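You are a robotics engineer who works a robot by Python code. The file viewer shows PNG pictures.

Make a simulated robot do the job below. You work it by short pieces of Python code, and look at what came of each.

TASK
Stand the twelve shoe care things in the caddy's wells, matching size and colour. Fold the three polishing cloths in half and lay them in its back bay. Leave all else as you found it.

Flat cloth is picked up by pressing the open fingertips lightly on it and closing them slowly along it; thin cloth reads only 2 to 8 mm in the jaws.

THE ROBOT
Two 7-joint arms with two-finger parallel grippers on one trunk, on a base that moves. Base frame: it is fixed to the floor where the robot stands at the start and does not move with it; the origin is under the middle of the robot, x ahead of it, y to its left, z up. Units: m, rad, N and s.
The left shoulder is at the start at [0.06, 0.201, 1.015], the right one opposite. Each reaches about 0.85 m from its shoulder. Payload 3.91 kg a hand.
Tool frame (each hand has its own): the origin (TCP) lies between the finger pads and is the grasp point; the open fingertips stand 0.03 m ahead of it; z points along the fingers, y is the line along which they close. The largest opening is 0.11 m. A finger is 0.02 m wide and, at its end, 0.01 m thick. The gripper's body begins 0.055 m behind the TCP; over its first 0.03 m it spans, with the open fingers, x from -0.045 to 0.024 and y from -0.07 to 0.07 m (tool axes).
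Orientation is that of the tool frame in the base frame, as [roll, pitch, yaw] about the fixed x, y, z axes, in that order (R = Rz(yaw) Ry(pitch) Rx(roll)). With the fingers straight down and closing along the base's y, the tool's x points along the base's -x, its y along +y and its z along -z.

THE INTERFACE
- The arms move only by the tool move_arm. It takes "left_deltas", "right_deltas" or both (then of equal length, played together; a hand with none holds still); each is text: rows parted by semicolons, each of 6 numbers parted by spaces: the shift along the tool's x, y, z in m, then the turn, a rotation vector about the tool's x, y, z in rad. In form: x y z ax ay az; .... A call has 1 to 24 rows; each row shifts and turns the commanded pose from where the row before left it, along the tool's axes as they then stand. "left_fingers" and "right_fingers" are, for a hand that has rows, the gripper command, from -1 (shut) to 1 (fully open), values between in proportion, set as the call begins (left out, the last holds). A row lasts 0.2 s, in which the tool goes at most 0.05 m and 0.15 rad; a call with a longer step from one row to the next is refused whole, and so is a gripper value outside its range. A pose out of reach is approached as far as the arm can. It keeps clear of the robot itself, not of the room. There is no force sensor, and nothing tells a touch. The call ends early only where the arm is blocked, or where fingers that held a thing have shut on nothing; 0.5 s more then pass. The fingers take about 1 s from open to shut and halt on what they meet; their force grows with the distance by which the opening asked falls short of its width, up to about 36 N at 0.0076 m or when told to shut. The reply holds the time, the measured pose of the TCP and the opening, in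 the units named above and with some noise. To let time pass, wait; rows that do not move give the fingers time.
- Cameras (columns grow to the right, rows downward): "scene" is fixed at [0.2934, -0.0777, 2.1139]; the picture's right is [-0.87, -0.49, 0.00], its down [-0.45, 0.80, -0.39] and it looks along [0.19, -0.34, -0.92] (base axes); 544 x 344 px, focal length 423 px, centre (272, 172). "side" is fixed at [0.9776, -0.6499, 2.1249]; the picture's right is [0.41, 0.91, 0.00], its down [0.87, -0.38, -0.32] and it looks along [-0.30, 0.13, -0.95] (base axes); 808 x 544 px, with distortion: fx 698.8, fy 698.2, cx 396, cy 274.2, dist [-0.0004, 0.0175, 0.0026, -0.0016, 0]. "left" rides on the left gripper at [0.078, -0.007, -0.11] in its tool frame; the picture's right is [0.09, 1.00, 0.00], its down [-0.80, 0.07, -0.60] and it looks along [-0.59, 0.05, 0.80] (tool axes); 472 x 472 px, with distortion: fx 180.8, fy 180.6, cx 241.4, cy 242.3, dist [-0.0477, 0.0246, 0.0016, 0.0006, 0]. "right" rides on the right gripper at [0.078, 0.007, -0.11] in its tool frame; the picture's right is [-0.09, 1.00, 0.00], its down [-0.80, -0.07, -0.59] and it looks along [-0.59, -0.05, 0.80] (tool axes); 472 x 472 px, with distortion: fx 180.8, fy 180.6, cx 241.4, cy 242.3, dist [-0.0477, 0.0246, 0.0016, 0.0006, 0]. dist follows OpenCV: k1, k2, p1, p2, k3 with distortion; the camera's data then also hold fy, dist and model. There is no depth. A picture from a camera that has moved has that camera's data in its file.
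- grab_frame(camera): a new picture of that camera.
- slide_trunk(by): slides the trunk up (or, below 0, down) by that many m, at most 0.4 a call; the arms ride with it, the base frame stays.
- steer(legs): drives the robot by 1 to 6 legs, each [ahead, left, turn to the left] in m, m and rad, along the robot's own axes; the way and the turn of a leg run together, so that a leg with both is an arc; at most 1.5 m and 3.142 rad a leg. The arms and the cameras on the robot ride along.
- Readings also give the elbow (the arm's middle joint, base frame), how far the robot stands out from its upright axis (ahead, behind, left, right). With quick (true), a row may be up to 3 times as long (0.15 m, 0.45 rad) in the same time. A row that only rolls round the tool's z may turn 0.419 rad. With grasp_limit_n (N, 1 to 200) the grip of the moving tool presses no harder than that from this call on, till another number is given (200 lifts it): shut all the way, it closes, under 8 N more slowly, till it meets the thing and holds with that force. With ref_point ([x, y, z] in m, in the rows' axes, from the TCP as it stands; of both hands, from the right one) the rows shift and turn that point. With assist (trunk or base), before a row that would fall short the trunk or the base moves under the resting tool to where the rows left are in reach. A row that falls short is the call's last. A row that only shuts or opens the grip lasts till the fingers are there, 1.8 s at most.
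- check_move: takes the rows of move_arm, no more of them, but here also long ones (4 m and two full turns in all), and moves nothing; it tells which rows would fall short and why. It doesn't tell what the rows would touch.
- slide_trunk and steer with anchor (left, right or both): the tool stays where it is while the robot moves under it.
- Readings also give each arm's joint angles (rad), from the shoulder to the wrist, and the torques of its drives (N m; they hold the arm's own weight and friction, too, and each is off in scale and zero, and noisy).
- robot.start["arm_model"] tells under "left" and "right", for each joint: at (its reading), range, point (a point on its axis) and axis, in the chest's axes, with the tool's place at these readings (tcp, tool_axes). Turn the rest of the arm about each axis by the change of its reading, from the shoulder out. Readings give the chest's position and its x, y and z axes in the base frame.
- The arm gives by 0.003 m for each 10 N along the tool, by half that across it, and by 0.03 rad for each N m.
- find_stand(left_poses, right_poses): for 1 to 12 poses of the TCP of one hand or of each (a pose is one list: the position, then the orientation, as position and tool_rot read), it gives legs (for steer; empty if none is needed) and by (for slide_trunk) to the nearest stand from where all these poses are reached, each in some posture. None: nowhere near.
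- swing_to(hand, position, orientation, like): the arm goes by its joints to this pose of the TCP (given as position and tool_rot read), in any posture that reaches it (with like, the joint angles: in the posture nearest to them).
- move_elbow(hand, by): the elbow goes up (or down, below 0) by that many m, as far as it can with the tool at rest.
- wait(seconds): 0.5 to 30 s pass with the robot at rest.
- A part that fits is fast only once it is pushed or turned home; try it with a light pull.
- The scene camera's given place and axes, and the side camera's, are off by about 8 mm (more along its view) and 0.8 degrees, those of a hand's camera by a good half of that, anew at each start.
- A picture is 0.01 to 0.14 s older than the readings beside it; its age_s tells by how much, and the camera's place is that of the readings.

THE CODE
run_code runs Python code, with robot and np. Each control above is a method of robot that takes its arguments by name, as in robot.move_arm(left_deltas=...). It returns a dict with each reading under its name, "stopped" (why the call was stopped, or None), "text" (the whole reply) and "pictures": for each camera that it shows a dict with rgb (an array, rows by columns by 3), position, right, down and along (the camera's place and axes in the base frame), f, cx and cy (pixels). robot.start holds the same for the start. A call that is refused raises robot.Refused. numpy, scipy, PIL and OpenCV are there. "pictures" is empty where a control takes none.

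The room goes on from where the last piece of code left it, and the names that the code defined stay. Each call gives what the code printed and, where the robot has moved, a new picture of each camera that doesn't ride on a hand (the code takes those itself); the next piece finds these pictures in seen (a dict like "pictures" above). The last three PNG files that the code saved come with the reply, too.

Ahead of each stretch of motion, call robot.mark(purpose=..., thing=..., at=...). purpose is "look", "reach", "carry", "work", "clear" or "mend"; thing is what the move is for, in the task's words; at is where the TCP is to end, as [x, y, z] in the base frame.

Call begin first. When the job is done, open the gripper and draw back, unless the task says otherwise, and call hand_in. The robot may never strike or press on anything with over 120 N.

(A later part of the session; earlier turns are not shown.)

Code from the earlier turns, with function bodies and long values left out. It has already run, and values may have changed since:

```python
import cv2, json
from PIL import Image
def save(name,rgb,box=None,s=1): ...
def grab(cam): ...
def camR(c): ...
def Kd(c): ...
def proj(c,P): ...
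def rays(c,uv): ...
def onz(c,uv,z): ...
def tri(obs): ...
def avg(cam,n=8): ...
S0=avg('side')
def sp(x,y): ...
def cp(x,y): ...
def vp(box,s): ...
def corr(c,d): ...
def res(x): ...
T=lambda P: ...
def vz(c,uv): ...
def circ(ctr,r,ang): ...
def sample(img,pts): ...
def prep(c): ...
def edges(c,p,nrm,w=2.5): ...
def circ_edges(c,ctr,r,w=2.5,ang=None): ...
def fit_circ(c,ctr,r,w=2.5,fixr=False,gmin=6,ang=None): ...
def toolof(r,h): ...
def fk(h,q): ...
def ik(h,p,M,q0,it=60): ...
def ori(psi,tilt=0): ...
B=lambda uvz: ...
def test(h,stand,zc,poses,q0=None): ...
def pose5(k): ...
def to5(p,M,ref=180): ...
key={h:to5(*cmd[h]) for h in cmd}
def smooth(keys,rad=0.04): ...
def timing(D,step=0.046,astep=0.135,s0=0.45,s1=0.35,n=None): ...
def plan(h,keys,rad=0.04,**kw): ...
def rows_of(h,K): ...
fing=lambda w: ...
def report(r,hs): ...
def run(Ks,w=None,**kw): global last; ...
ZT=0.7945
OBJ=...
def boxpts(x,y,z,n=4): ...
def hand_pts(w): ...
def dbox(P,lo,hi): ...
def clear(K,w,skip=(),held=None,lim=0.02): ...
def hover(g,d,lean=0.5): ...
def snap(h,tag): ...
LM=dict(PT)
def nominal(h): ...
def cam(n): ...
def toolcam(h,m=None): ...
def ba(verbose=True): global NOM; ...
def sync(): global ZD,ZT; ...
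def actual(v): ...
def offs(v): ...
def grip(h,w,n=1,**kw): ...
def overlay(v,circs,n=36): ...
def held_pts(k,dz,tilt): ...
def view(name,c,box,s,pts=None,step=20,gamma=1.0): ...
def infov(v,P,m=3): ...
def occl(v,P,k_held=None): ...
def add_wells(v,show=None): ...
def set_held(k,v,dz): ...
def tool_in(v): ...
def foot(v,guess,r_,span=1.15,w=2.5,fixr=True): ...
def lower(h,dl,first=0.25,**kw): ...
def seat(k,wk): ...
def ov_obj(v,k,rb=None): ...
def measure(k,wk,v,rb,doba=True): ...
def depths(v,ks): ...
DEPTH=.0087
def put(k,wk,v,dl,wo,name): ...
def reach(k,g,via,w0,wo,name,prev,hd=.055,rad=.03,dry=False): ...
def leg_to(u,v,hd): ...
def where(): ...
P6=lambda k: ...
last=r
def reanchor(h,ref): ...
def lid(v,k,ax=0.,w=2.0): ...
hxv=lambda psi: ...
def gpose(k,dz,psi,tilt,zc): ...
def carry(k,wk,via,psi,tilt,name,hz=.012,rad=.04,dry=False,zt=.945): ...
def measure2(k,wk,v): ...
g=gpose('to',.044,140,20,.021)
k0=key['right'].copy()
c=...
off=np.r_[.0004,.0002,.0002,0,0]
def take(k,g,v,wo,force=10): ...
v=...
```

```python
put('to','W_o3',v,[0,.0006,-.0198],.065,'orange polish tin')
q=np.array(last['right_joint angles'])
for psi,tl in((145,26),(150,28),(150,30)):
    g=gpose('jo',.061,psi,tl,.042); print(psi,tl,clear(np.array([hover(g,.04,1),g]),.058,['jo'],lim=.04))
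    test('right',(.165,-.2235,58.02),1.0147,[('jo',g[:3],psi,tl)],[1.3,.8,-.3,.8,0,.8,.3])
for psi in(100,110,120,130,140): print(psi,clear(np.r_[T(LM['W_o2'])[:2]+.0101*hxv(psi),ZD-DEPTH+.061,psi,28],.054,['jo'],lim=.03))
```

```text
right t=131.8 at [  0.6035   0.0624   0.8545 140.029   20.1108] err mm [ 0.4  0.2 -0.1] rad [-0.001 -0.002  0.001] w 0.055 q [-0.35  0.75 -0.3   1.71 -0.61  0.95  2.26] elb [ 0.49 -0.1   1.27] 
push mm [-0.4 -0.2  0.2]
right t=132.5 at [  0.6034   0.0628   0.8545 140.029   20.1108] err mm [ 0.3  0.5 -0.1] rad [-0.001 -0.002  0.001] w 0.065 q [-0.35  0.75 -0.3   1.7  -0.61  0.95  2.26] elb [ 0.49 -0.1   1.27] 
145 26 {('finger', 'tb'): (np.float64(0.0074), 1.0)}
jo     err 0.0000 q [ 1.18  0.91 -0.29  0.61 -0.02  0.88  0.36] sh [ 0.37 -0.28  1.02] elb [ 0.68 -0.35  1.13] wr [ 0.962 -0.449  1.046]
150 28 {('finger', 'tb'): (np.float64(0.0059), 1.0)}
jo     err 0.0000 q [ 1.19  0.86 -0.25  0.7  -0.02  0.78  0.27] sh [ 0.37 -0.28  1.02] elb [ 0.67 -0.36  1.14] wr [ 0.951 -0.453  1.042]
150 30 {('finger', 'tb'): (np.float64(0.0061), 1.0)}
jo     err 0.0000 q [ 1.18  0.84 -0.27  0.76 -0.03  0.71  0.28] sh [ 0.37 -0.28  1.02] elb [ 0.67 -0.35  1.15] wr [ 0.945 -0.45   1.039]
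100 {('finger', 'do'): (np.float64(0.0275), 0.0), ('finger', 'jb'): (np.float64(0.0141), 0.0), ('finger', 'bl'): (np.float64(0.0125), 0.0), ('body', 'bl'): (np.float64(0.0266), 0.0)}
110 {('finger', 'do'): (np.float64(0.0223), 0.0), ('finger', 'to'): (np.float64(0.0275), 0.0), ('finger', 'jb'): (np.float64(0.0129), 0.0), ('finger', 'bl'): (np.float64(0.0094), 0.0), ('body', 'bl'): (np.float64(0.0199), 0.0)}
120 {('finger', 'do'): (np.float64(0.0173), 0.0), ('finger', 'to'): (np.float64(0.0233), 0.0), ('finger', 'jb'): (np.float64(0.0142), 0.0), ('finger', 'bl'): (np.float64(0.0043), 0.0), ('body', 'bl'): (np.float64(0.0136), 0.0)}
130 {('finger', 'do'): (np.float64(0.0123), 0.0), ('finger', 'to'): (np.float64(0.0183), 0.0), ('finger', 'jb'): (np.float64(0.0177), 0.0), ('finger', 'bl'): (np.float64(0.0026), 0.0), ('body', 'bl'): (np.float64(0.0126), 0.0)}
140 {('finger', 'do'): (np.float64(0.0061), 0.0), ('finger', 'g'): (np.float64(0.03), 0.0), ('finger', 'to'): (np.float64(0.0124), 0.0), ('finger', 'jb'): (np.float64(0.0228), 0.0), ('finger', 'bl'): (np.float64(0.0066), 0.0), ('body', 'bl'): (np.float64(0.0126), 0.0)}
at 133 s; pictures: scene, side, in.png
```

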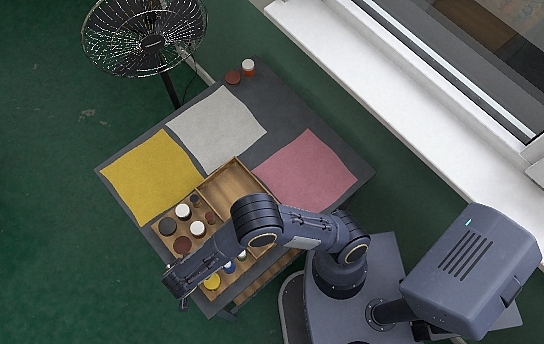

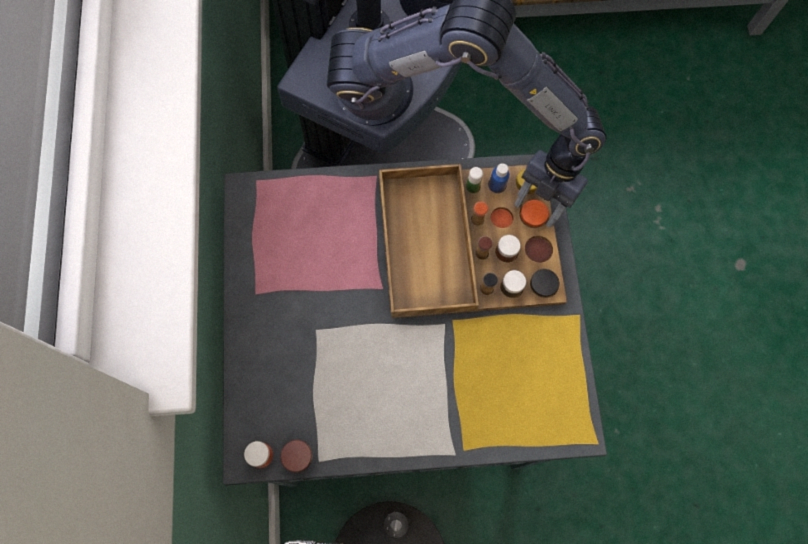

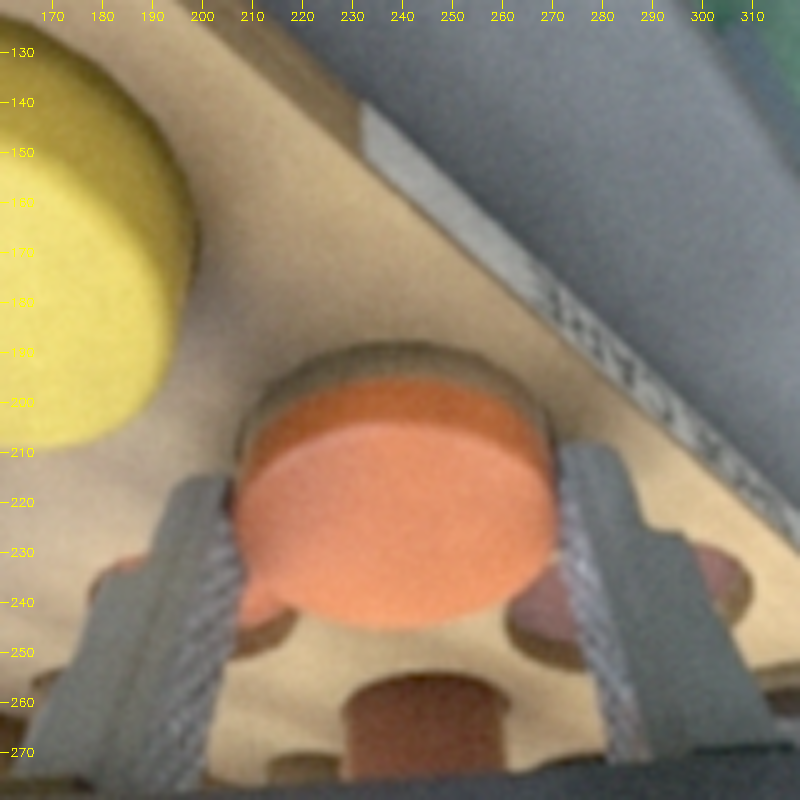

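```python
g=gpose('jo',.0625,143,27,.042); k0=key['right'].copy()
c=reach('jo',g,[k0+[-.008,.012,.088,0,0],[.72,-.10,.945,141,22],[.975,-.465,.925,143,27]],.065,.059,'orange jar (shoe care thing)','to',hd=.04,rad=.035)
```

```text
19 {('finger', 'ty'): (np.float64(0.0172), 0.0)} {} {('finger', 'tb'): (np.float64(0.0085), 1.0)}
every row is in reach
right t=137.4 at [  1.0192  -0.4871   0.9032 143.1308  26.9863] err mm [1.  0.8 0.4] rad [-0.001  0.001  0.002] w 0.059 q [ 1.11  0.76 -0.32  0.78 -0.07  0.85  0.43] elb [ 0.66 -0.34  1.18] 
[0.001  0.0009 0.0005]
at 137 s; pictures: scene, side, a.png
```

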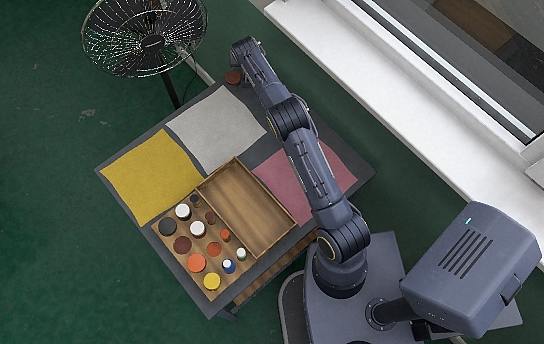

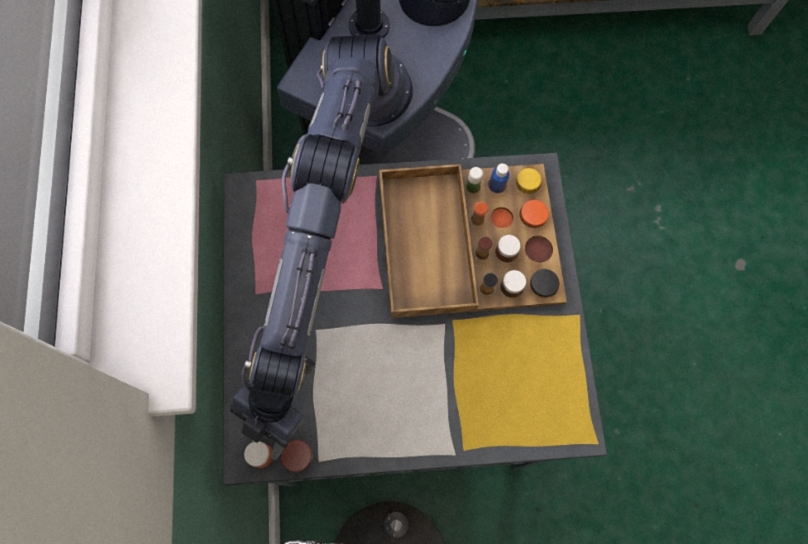

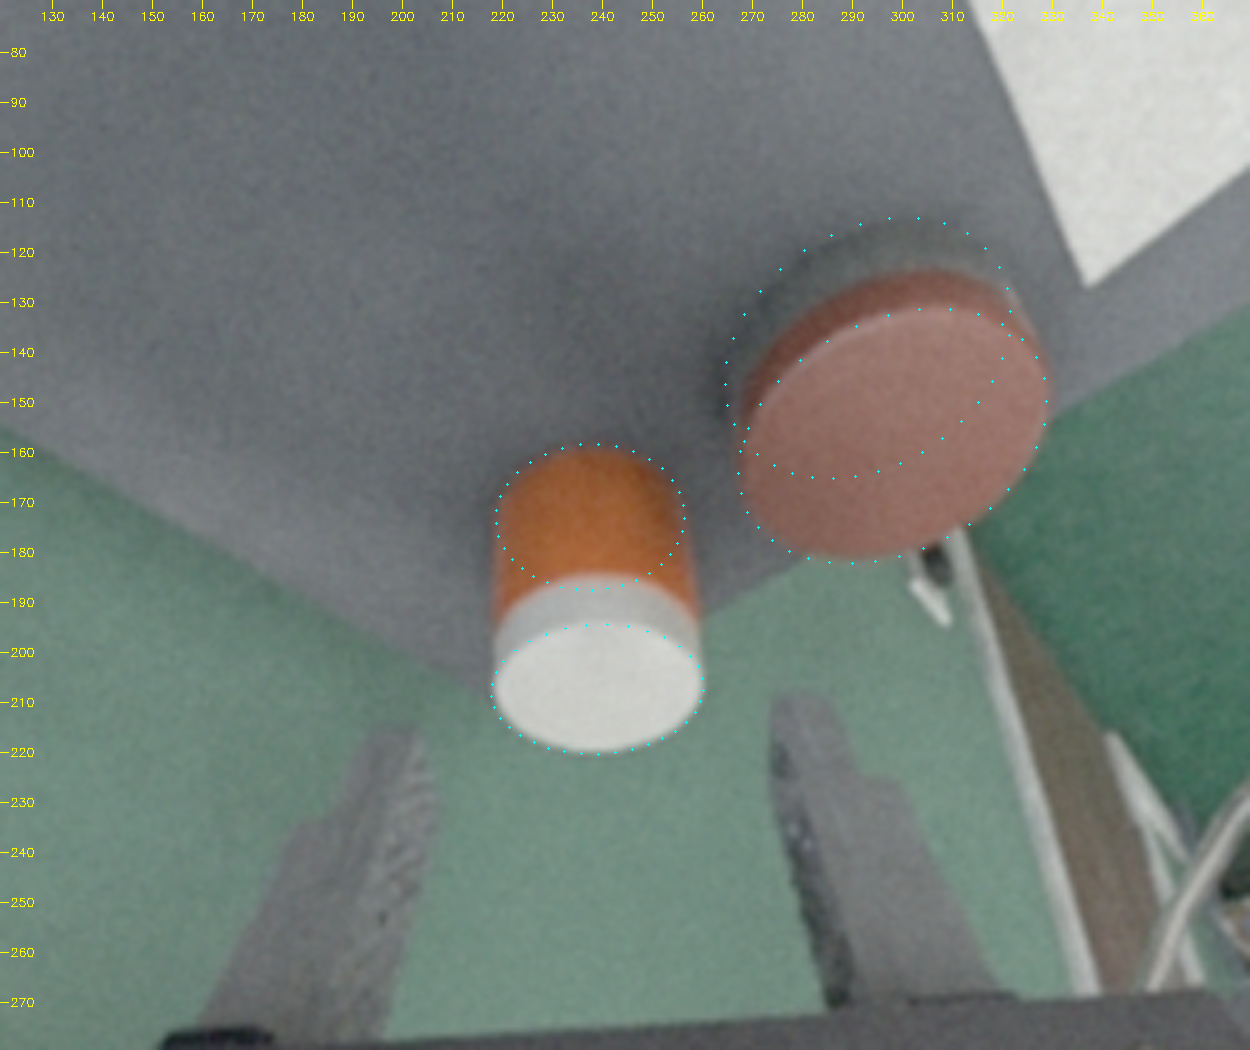

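```python
c2=take('jo',g,c,.059,12)
v=carry('jo','W_o2',[g+[-.02,.015,.06,0,0],[.72,-.17,.97,112,27]],100,27,'orange jar to the middle orange well',rad=.04,zt=.97)
dl=measure2('jo','W_o2',v)
for vv in(c2,v):
    p,M=tool_in(vv); hx=M[:,0]*[1,1,0]; hx/=np.linalg.norm(hx); f_,r_,e,m=foot(vv,p-[0,0,OBJ['jo']['dz']]-OBJ['jo']['ax']*hx,.0208); print('foot in tool',(f_-p)@M*1000,'model',(-np.array([0,0,OBJ['jo']['dz']])-OBJ['jo']['ax']*hx)@M*1000,len(e),m)
print('dl by foot',T(LM['W_o2']-f_))
```

```text
down {('finger', 'tb'): (np.float64(0.0085), 1.0)}
right t=138.5 at [  1.0347  -0.5003   0.8627 143.131   26.8717] err mm [0.4 0.1 0. ] rad [0.    0.003 0.002] w 0.059 q [ 1.16  0.88 -0.3   0.65 -0.04  0.85  0.42] elb [ 0.67 -0.35  1.13] 
right t=140.2 at [  1.0345  -0.4997   0.8629 143.1878  27.2155] err mm [0.1 0.7 0.2] rad [-0.003 -0.002  0.003] w 0.0426 q [ 1.16  0.88 -0.3   0.66 -0.04  0.84  0.42] elb [ 0.67 -0.35  1.14] 
18 {('finger', 'tb'): (np.float64(0.0125), 0.0), ('held', 'tb'): (np.float64(0.013), 1.0), ('held', 'do'): (np.float64(0.0127), 16.3), ('finger', 'bl'): (np.float64(0.0176), 18.0), ('held', 'to'): (np.float64(0.0156), 18.0)} seated {('finger', 'jb'): (np.float64(0.0136), 0.0), ('finger', 'bl'): (np.float64(0.012), 0.0)}
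every row is in reach
right t=144.8 at [  0.6089   0.0027   0.8923 100.0446  26.8717] err mm [0.6 1.  0.2] rad [0.002 0.002 0.001] w 0.0426 q [-0.38  0.71 -0.46  1.66 -0.38  1.23  2.64] elb [ 0.48 -0.11  1.28] 
W_b3 seen 1.00 d mm [ 0.1 -0. ] D 57.2 0.10
tcp [ 1.0346 -0.4995  0.8628] lid in tool mm [-2.7  0.1 15.4] D 43.5 69 0.26
tcp [0.6086 0.0025 0.8924] lid in tool mm [-3.5 -0.4 15.8] D 42.1 75 0.24
shift [ 0.0001 -0.      0.    ] dl [ 0.0004 -0.0012 -0.0205] relax [0.0001 0.0005 0.    ]
cmd [ 0.0005 -0.0006 -0.0205]
foot in tool [18.8695 -0.4236 60.4035] model [19.1798  0.1885 60.2423] 50 0.2075263655772421
foot in tool [18.8251 -0.4433 60.3705] model [18.9027  0.1116 60.33  ] 42 0.35694705044340236
dl by foot [ 0.0005 -0.0004 -0.0121]
at 145 s; pictures: scene, side, a.png, b.png
```

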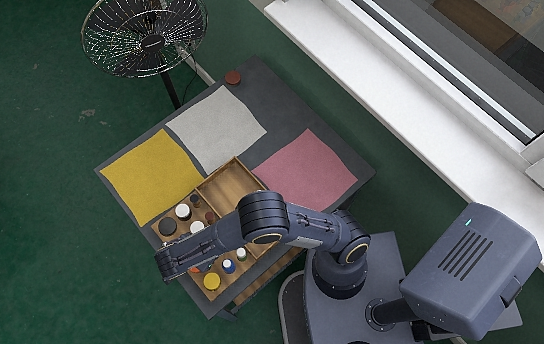

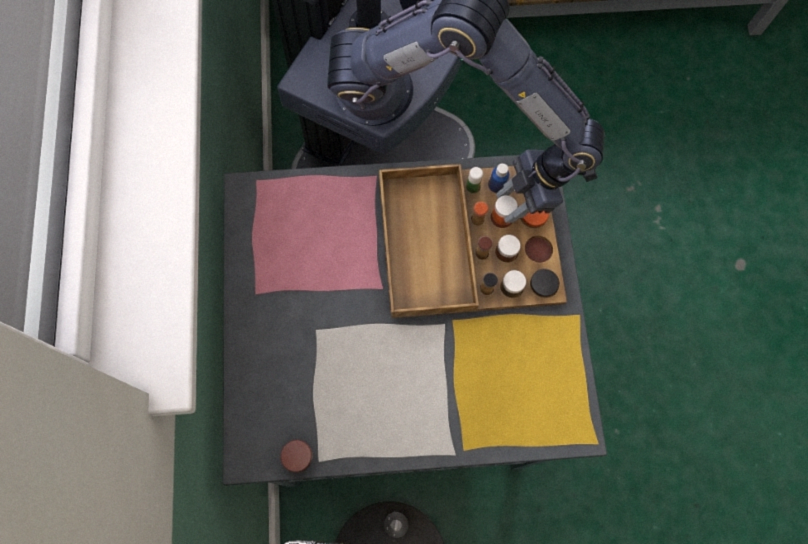

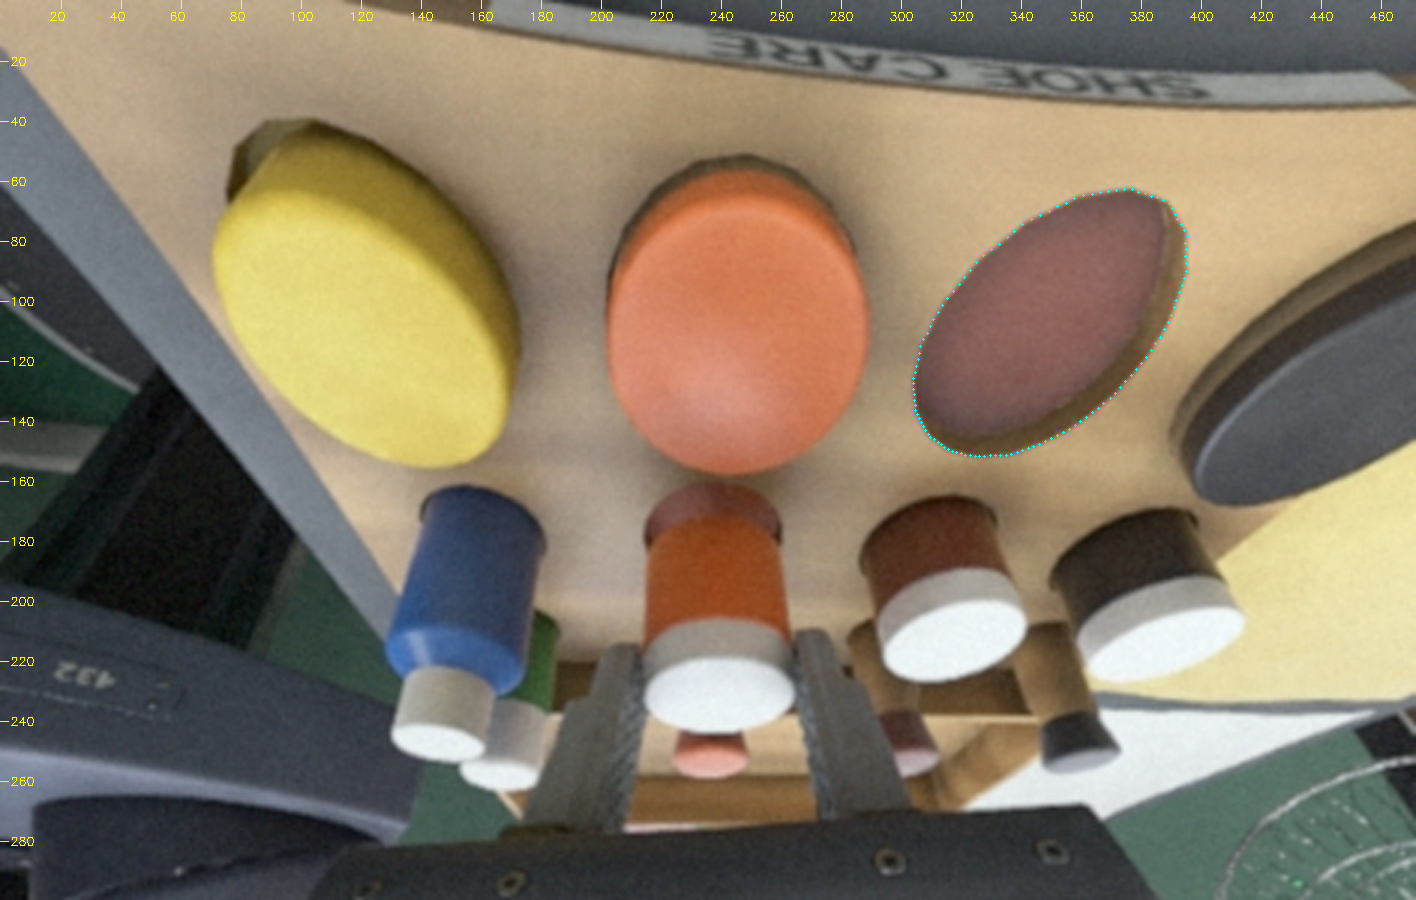

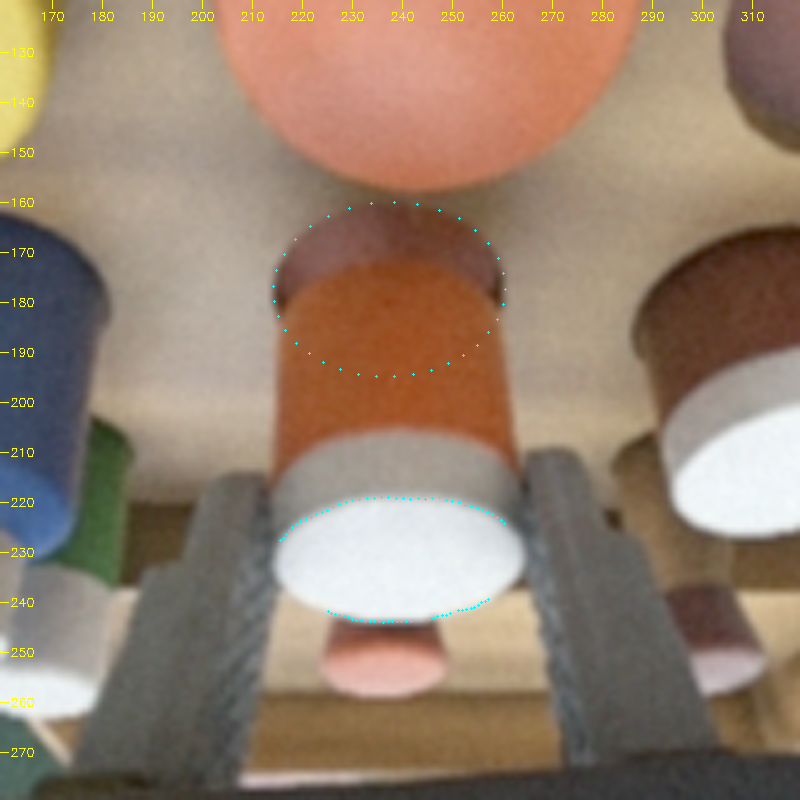

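```python
put('jo','W_o2',v,[.0004,-.0004,-.0205],.054,'orange jar')
g=gpose('tb',.044,158,23,.021); k0=key['right'].copy()
for psi in(120,130,135,140,150): print(psi,clear(np.r_[T(LM['W_b3'])[:2]+OBJ['tb']['ax']*hxv(psi),ZD-DEPTH+.044,psi,23],.065,['tb'],lim=.03))
c=reach('tb',g,[k0+[0,.018,.08,0,0],[.74,-.13,.95,120,26],[.985,-.405,.91,157,23]],.054,.07,'brown polish tin (shoe care thing)','jo',hd=.04,rad=.035)
```

```text
right t=145.9 at [  0.6092   0.0022   0.8712 100.0446  26.8717] err mm [ 0.5  0.8 -0.4] rad [0.002 0.002 0.001] w 0.0426 q [-0.36  0.75 -0.46  1.67 -0.37  1.18  2.64] elb [ 0.49 -0.1   1.28] 
push mm [-0.  -0.  -0.6]
right t=146.8 at [  0.6094   0.0016   0.8712 100.0444  26.9863] err mm [ 0.7  0.3 -0.4] rad [-0.     0.001  0.001] w 0.0536 q [-0.36  0.75 -0.46  1.67 -0.37  1.18  2.64] elb [ 0.49 -0.1   1.28] 
120 {('finger', 'tk'): (np.float64(0.006), 0.0), ('finger', 'to'): (np.float64(0.0059), 0.0), ('finger', 'jb'): (np.float64(0.0234), 0.0), ('finger', 'jo'): (np.float64(0.0299), 0.0)}
130 {('finger', 'tk'): (np.float64(0.0113), 0.0), ('finger', 'to'): (np.float64(0.0091), 0.0), ('finger', 'jb'): (np.float64(0.017), 0.0), ('finger', 'jo'): (np.float64(0.0281), 0.0)}
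135 {('finger', 'tk'): (np.float64(0.0145), 0.0), ('finger', 'to'): (np.float64(0.0117), 0.0), ('finger', 'jb'): (np.float64(0.0134), 0.0), ('finger', 'jo'): (np.float64(0.0279), 0.0)}
140 {('finger', 'tk'): (np.float64(0.018), 0.0), ('finger', 'to'): (np.float64(0.0148), 0.0), ('finger', 'jb'): (np.float64(0.0098), 0.0), ('finger', 'jo'): (np.float64(0.027), 0.0)}
150 {('finger', 'tk'): (np.float64(0.0252), 0.0), ('finger', 'to'): (np.float64(0.0214), 0.0), ('finger', 'jb'): (np.float64(0.0037), 0.0), ('finger', 'jo'): (np.float64(0.0236), 0.0)}
17 {('finger', 'jb'): (np.float64(0.0134), 0.3), ('finger', 'bl'): (np.float64(0.0129), 0.0)} {} {}
every row is in reach
right t=151.2 at [  1.0262  -0.4298   0.884  157.933   23.0902] err mm [ 1.1 -0.2 -0.3] rad [ 0.001 -0.002 -0.001] w 0.0696 q [ 1.1   0.77 -0.19  0.8  -0.07  0.85  0.22] elb [ 0.66 -0.34  1.17] 
[ 0.0011 -0.     -0.0003]
at 151 s; pictures: scene, side, in.png, a.png
```

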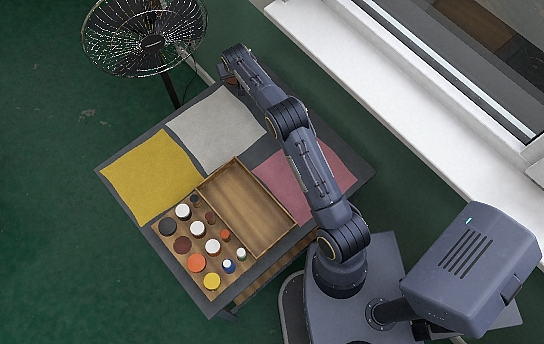

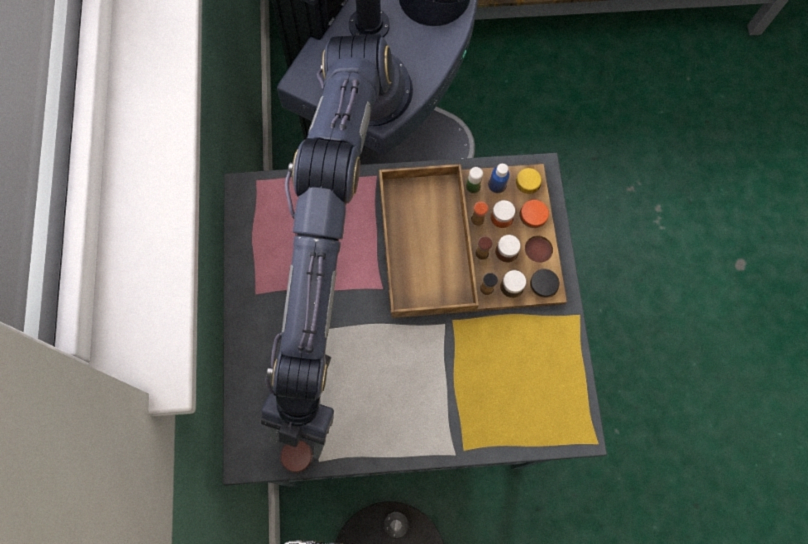

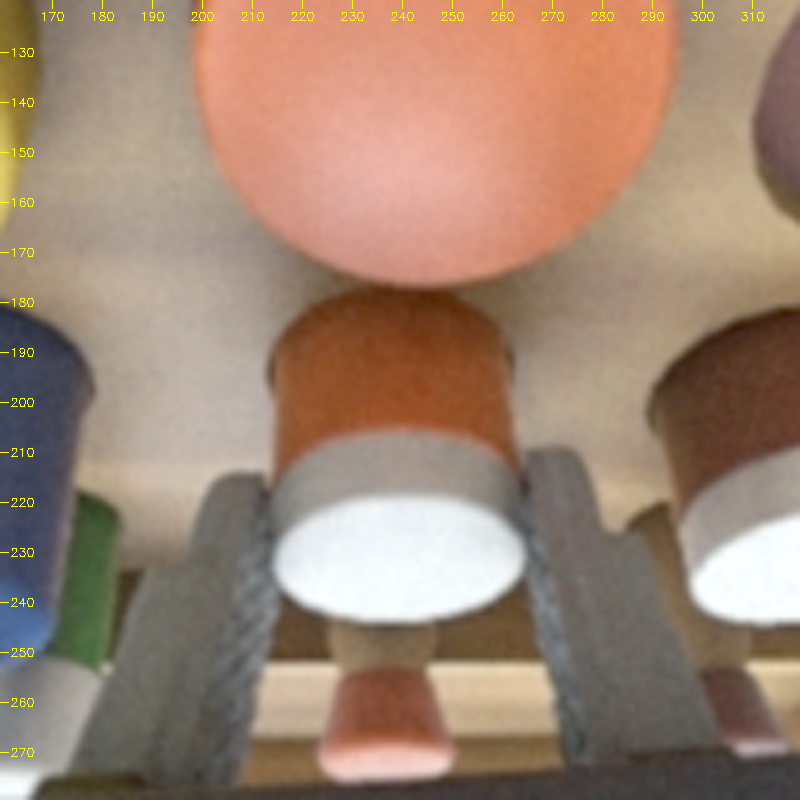

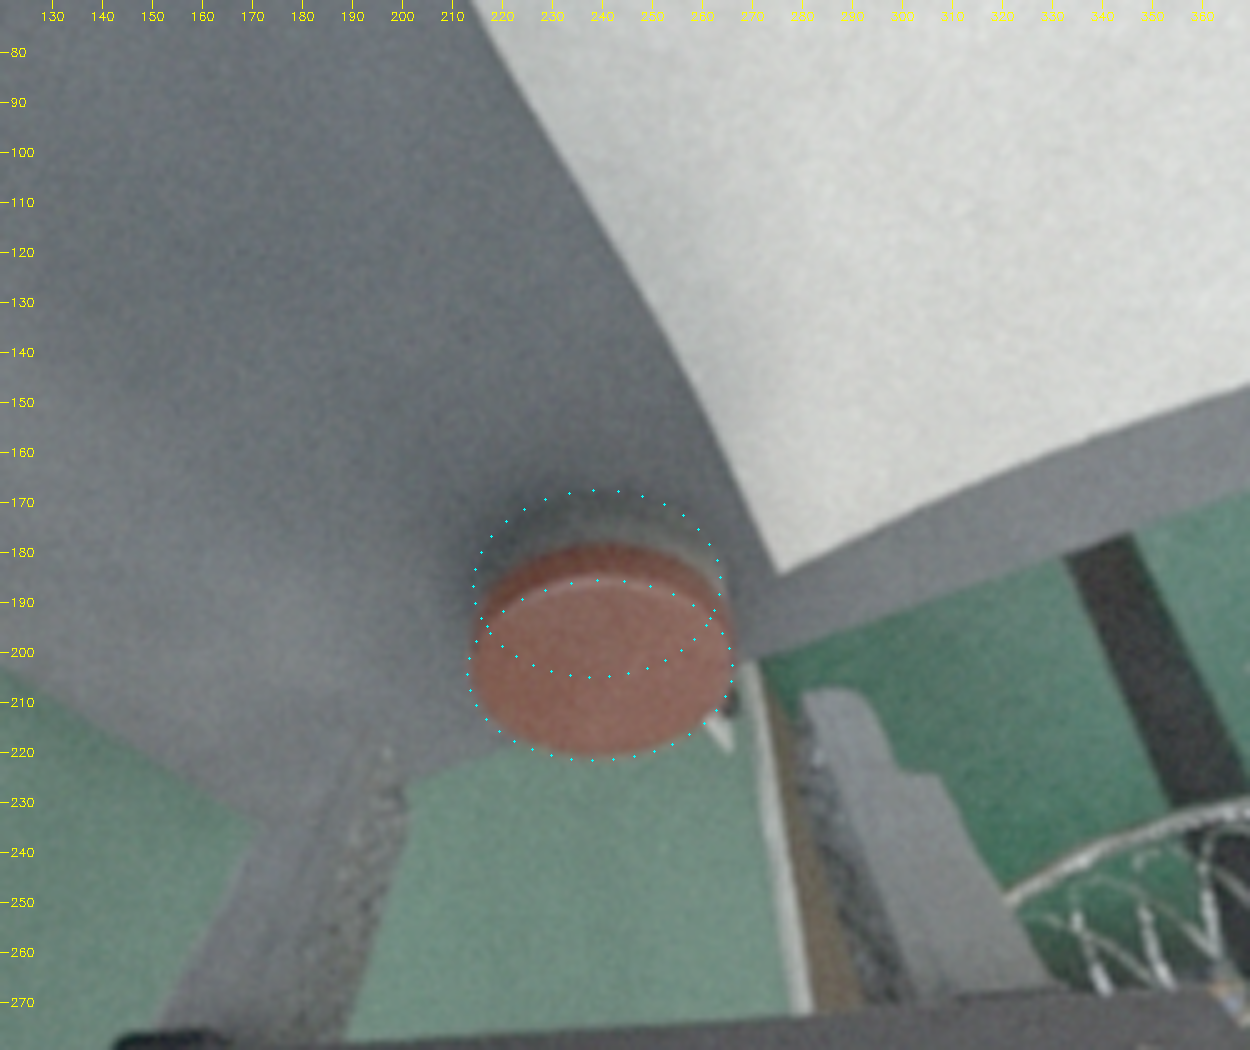

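```python
c2=take('tb',g,c,.07,12)
v=carry('tb','W_b3',[g+[-.025,.012,.055,0,0],[.80,-.12,.945,143,23]],136,23,'brown polish tin to the large brown well',rad=.045,zt=.945)
dl=measure2('tb','W_b3',v)
for vv in(c2,v):
    p,M=tool_in(vv); hx=M[:,0]*[1,1,0]; hx/=np.linalg.norm(hx); f_,r_,e,m=foot(vv,p-[0,0,OBJ['tb']['dz']]-OBJ['tb']['ax']*hx,.0268); print('foot in tool',(f_-p)@M*1000,'model',(-np.array([0,0,OBJ['tb']['dz']])-OBJ['tb']['ax']*hx)@M*1000,len(e),m)
print('dl by foot',T(LM['W_b3']-f_))
```

```text
down {}
right t=152.2 at [  1.0413  -0.4357   0.8442 157.9064  23.0902] err mm [ 0.6  0.2 -0.2] rad [-0.    -0.002 -0.002] w 0.0696 q [ 1.13  0.89 -0.18  0.69 -0.06  0.85  0.21] elb [ 0.68 -0.34  1.14] 
right t=153.7 at [  1.0414  -0.4357   0.8447 157.8624  22.8037] err mm [0.7 0.2 0.3] rad [ 0.004  0.002 -0.002] w 0.0553 q [ 1.13  0.89 -0.18  0.68 -0.06  0.86  0.21] elb [ 0.68 -0.34  1.13] 
17 {('held', 'jb'): (np.float64(0.0138), 15.7), ('finger', 'jb'): (np.float64(0.0134), 16.7), ('held', 'tk'): (np.float64(0.0191), 17.0), ('held', 'to'): (np.float64(0.019), 17.0)} seated {('finger', 'tk'): (np.float64(0.0151), 0.0), ('finger', 'to'): (np.float64(0.0123), 0.0), ('finger', 'jb'): (np.float64(0.0126), 0.0)}
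every row is in reach
right t=158.2 at [  0.6765   0.0644   0.8733 136.1158  22.9183] err mm [ 0.   0.4 -0.6] rad [0.001 0.001 0.002] w 0.0547 q [-0.3   0.79 -0.41  1.51 -0.54  1.04  2.1 ] elb [ 0.5  -0.09  1.26] 
W_b3 seen 0.45 d mm [0.1 0.2] D 57.0 0.10
tcp [ 1.0413 -0.4354  0.8447] lid in tool mm [-0.9 -0.5 20.4] D 54.7 65 0.33
tcp [0.6764 0.0645 0.8732] lid in tool mm [ 0.7  0.6 19.7] D 53.5 62 0.23
shift [0.0001 0.0002 0.    ] dl [ 0.0019 -0.0014 -0.0195] relax [-0.0003  0.0002 -0.    ]
cmd [ 0.0015 -0.0012 -0.0195]
foot in tool [ 8.405  -0.3959 44.419 ] model [ 8.1453 -0.1272 44.529 ] 31 0.37784301182435664
foot in tool [ 9.1539 -0.0239 44.1238] model [ 8.2345  0.0381 44.5128] 50 0.18515766797068306
dl by foot [ 0.0012 -0.001  -0.0111]
at 158 s; pictures: scene, side, a.png, b.png
```

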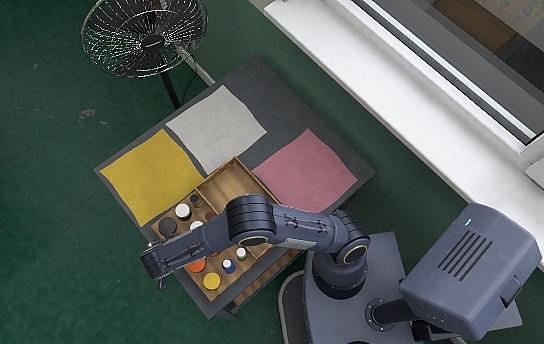

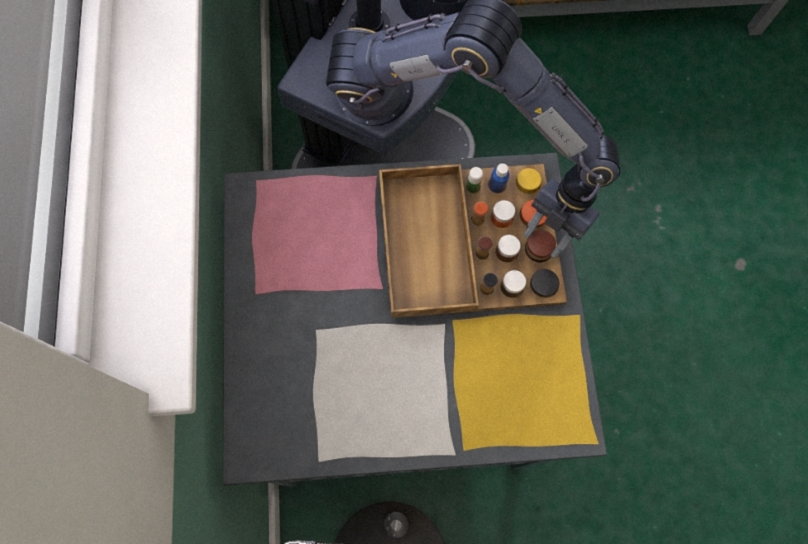

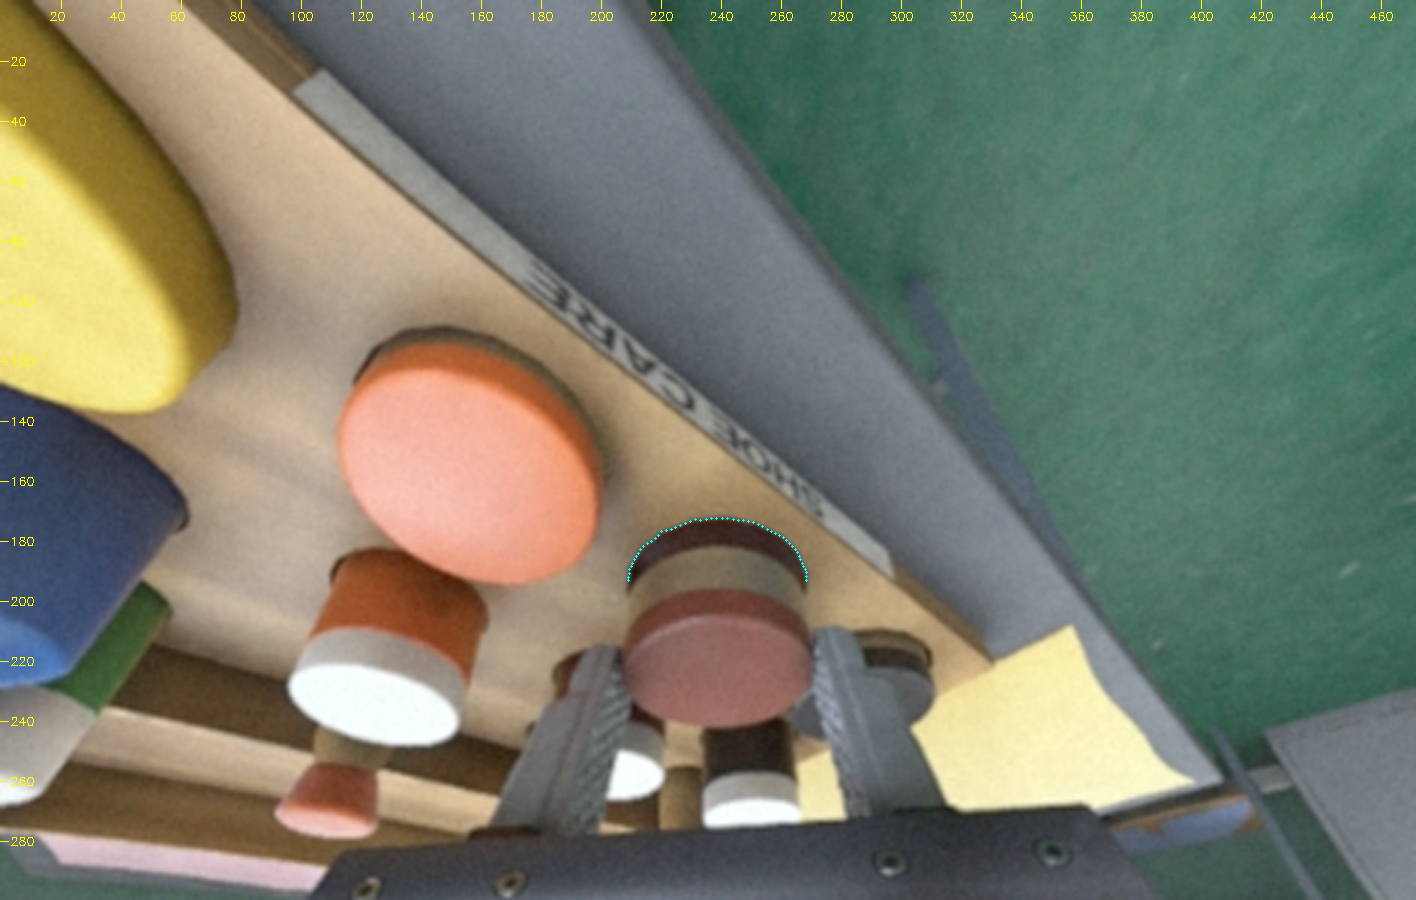

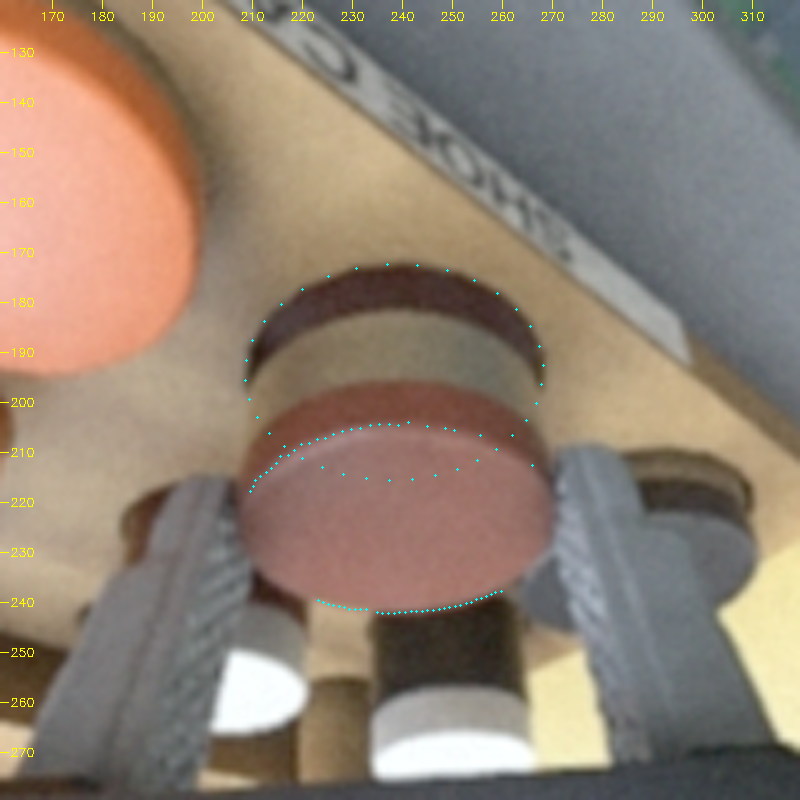

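```python
put('tb','W_b3',v,[.0011,-.0008,-.0196],.065,'brown polish tin')
for k in('p1','p2','p3','p4','w1','w2','w3','w4','y1','y2','y3','b_nl','b_fl','b_nr','b_fr','t_nl','t_fl'): print(k,T(LM[k]))
Sc=cam('S')
def cloth_mask(im,col):
    h=cv2.cvtColor(cv2.GaussianBlur(im,(3,3),0),cv2.COLOR_RGB2HSV).astype(int); H,Sa,Va=h[...,0],h[...,1],h[...,2]
    m={'pink':((H>160)|(H<3))&(Sa>50)&(Sa<150)&(Va>95),'yellow':(H>20)&(H<30)&(Sa>150)&(Va>110),'white':(Sa<35)&(Va>135)}[col].astype(np.uint8)
    m[:, :222]=0; m=cv2.morphologyEx(m,cv2.MORPH_OPEN,np.ones((3,3)))
    cs,_=cv2.findContours(m,cv2.RETR_EXTERNAL,cv2.CHAIN_APPROX_NONE); return max(cs,key=cv2.contourArea)[:,0].astype(float)
CL={}
for col in('pink','white','yellow'):
    ct=cloth_mask(S0['rgb'],col); P=T(onz(Sc,ct,ZT+.002))[:,:2]; CL[col]=P; mo=cv2.moments(P.astype(np.float32)*1000)
    print(col,'centre',mo['m10']/mo['m00'],mo['m01']/mo['m00'],'area',mo['m00'],P.min(0),P.max(0),cv2.minAreaRect(P.astype(np.float32)*1000))
def ortho(name,cc,rgb,u=(.44,1.11),v=(-.6,.16),z=None,s=1500):
    uu,vv=np.meshgrid(np.arange(u[0],u[1],1/s),np.arange(v[0],v[1],1/s),indexing='ij'); P=B(np.c_[uu.ravel(),vv.ravel(),np.full(uu.size,ZT if z is None else z)])
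    q=proj(cc,P).reshape(*uu.shape,2).astype(np.float32); im=cv2.remap(rgb,q[...,0],q[...,1],cv2.INTER_CUBIC); st_=.05 if u[1]-u[0]>.5 else .02
    for a in np.arange(np.ceil(u[0]/st_)*st_,u[1],st_): y=int((a-u[0])*s); cv2.line(im,(0,y),(10,y),(255,255,0),1); cv2.putText(im,'%.2f'%a,(12,y+4),0,.4,(255,255,0),1)
    for a in np.arange(np.ceil(v[0]/st_)*st_,v[1],st_): x=int((a-v[0])*s); cv2.line(im,(x,0),(x,10),(255,255,0),1); cv2.putText(im,'%.2f'%a,(x-18,24),0,.4,(255,255,0),1)
    Image.fromarray(im).save(name)
ortho('o.png',Sc,S0['rgb'])
```

```text
right t=159.4 at [  0.6779   0.0635   0.8544 136.1604  22.9183] err mm [0.3 0.4 0.1] rad [0.002 0.    0.003] w 0.0547 q [-0.28  0.83 -0.41  1.52 -0.54  0.99  2.11] elb [ 0.5  -0.08  1.25] 
push mm [ 0.3 -0.1  0.7]
right t=160.2 at [  0.6776   0.0632   0.8536 136.1158  22.9183] err mm [ 0.1  0.1 -0.7] rad [0.001 0.001 0.002] w 0.0647 q [-0.28  0.83 -0.41  1.52 -0.54  0.99  2.11] elb [ 0.5  -0.08  1.25] 
p1 [ 0.4904 -0.2561  0.8017]
p2 [ 0.7392 -0.2612  0.8017]
p3 [ 0.7325 -0.513   0.8018]
p4 [ 0.4834 -0.5089  0.8018]
w1 [ 0.8217 -0.1448  0.8018]
w2 [ 1.0695 -0.1489  0.8017]
w3 [ 1.0624 -0.4007  0.8017]
w4 [ 0.8138 -0.3965  0.8017]
y1 [0.8219 0.1235 0.8017]
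y2 [1.0699 0.1183 0.8017]
y3 [ 1.0627 -0.1341  0.8017]
b_nl [ 0.4971 -0.084   0.8422]
b_fl [ 0.7986 -0.0821  0.8421]
b_nr [ 0.4982 -0.2506  0.8421]
b_fr [ 0.8002 -0.2482  0.8421]
t_nl [0.4615 0.1326 0.8004]
t_fl [1.089  0.1294 0.8004]
pink centre 609.0093975925764 -388.1706925294021 area 62327.61952036503 [ 0.478  -0.5182] [ 0.7409 -0.2553] ((607.7492065429688, -387.4375), (261.595703125, 256.7822570800781), 87.84014129638672)
white centre 939.1631855231792 -276.7827610753341 area 60698.938847545534 [ 0.8102 -0.4053] [ 1.0685 -0.146 ] ((937.7040405273438, -275.5682373046875), (257.84075927734375, 253.51368713378906), 88.19026947021484)
yellow centre 939.2156662443807 -9.963268069308373 area 58839.527713963544 [ 0.8124 -0.1366] [1.0665 0.1186] ((937.8435668945312, -9.669052124023438), (253.48997497558594, 250.18063354492188), 88.35563659667969)
at 160 s; pictures: scene, side, in.png, o.png
```

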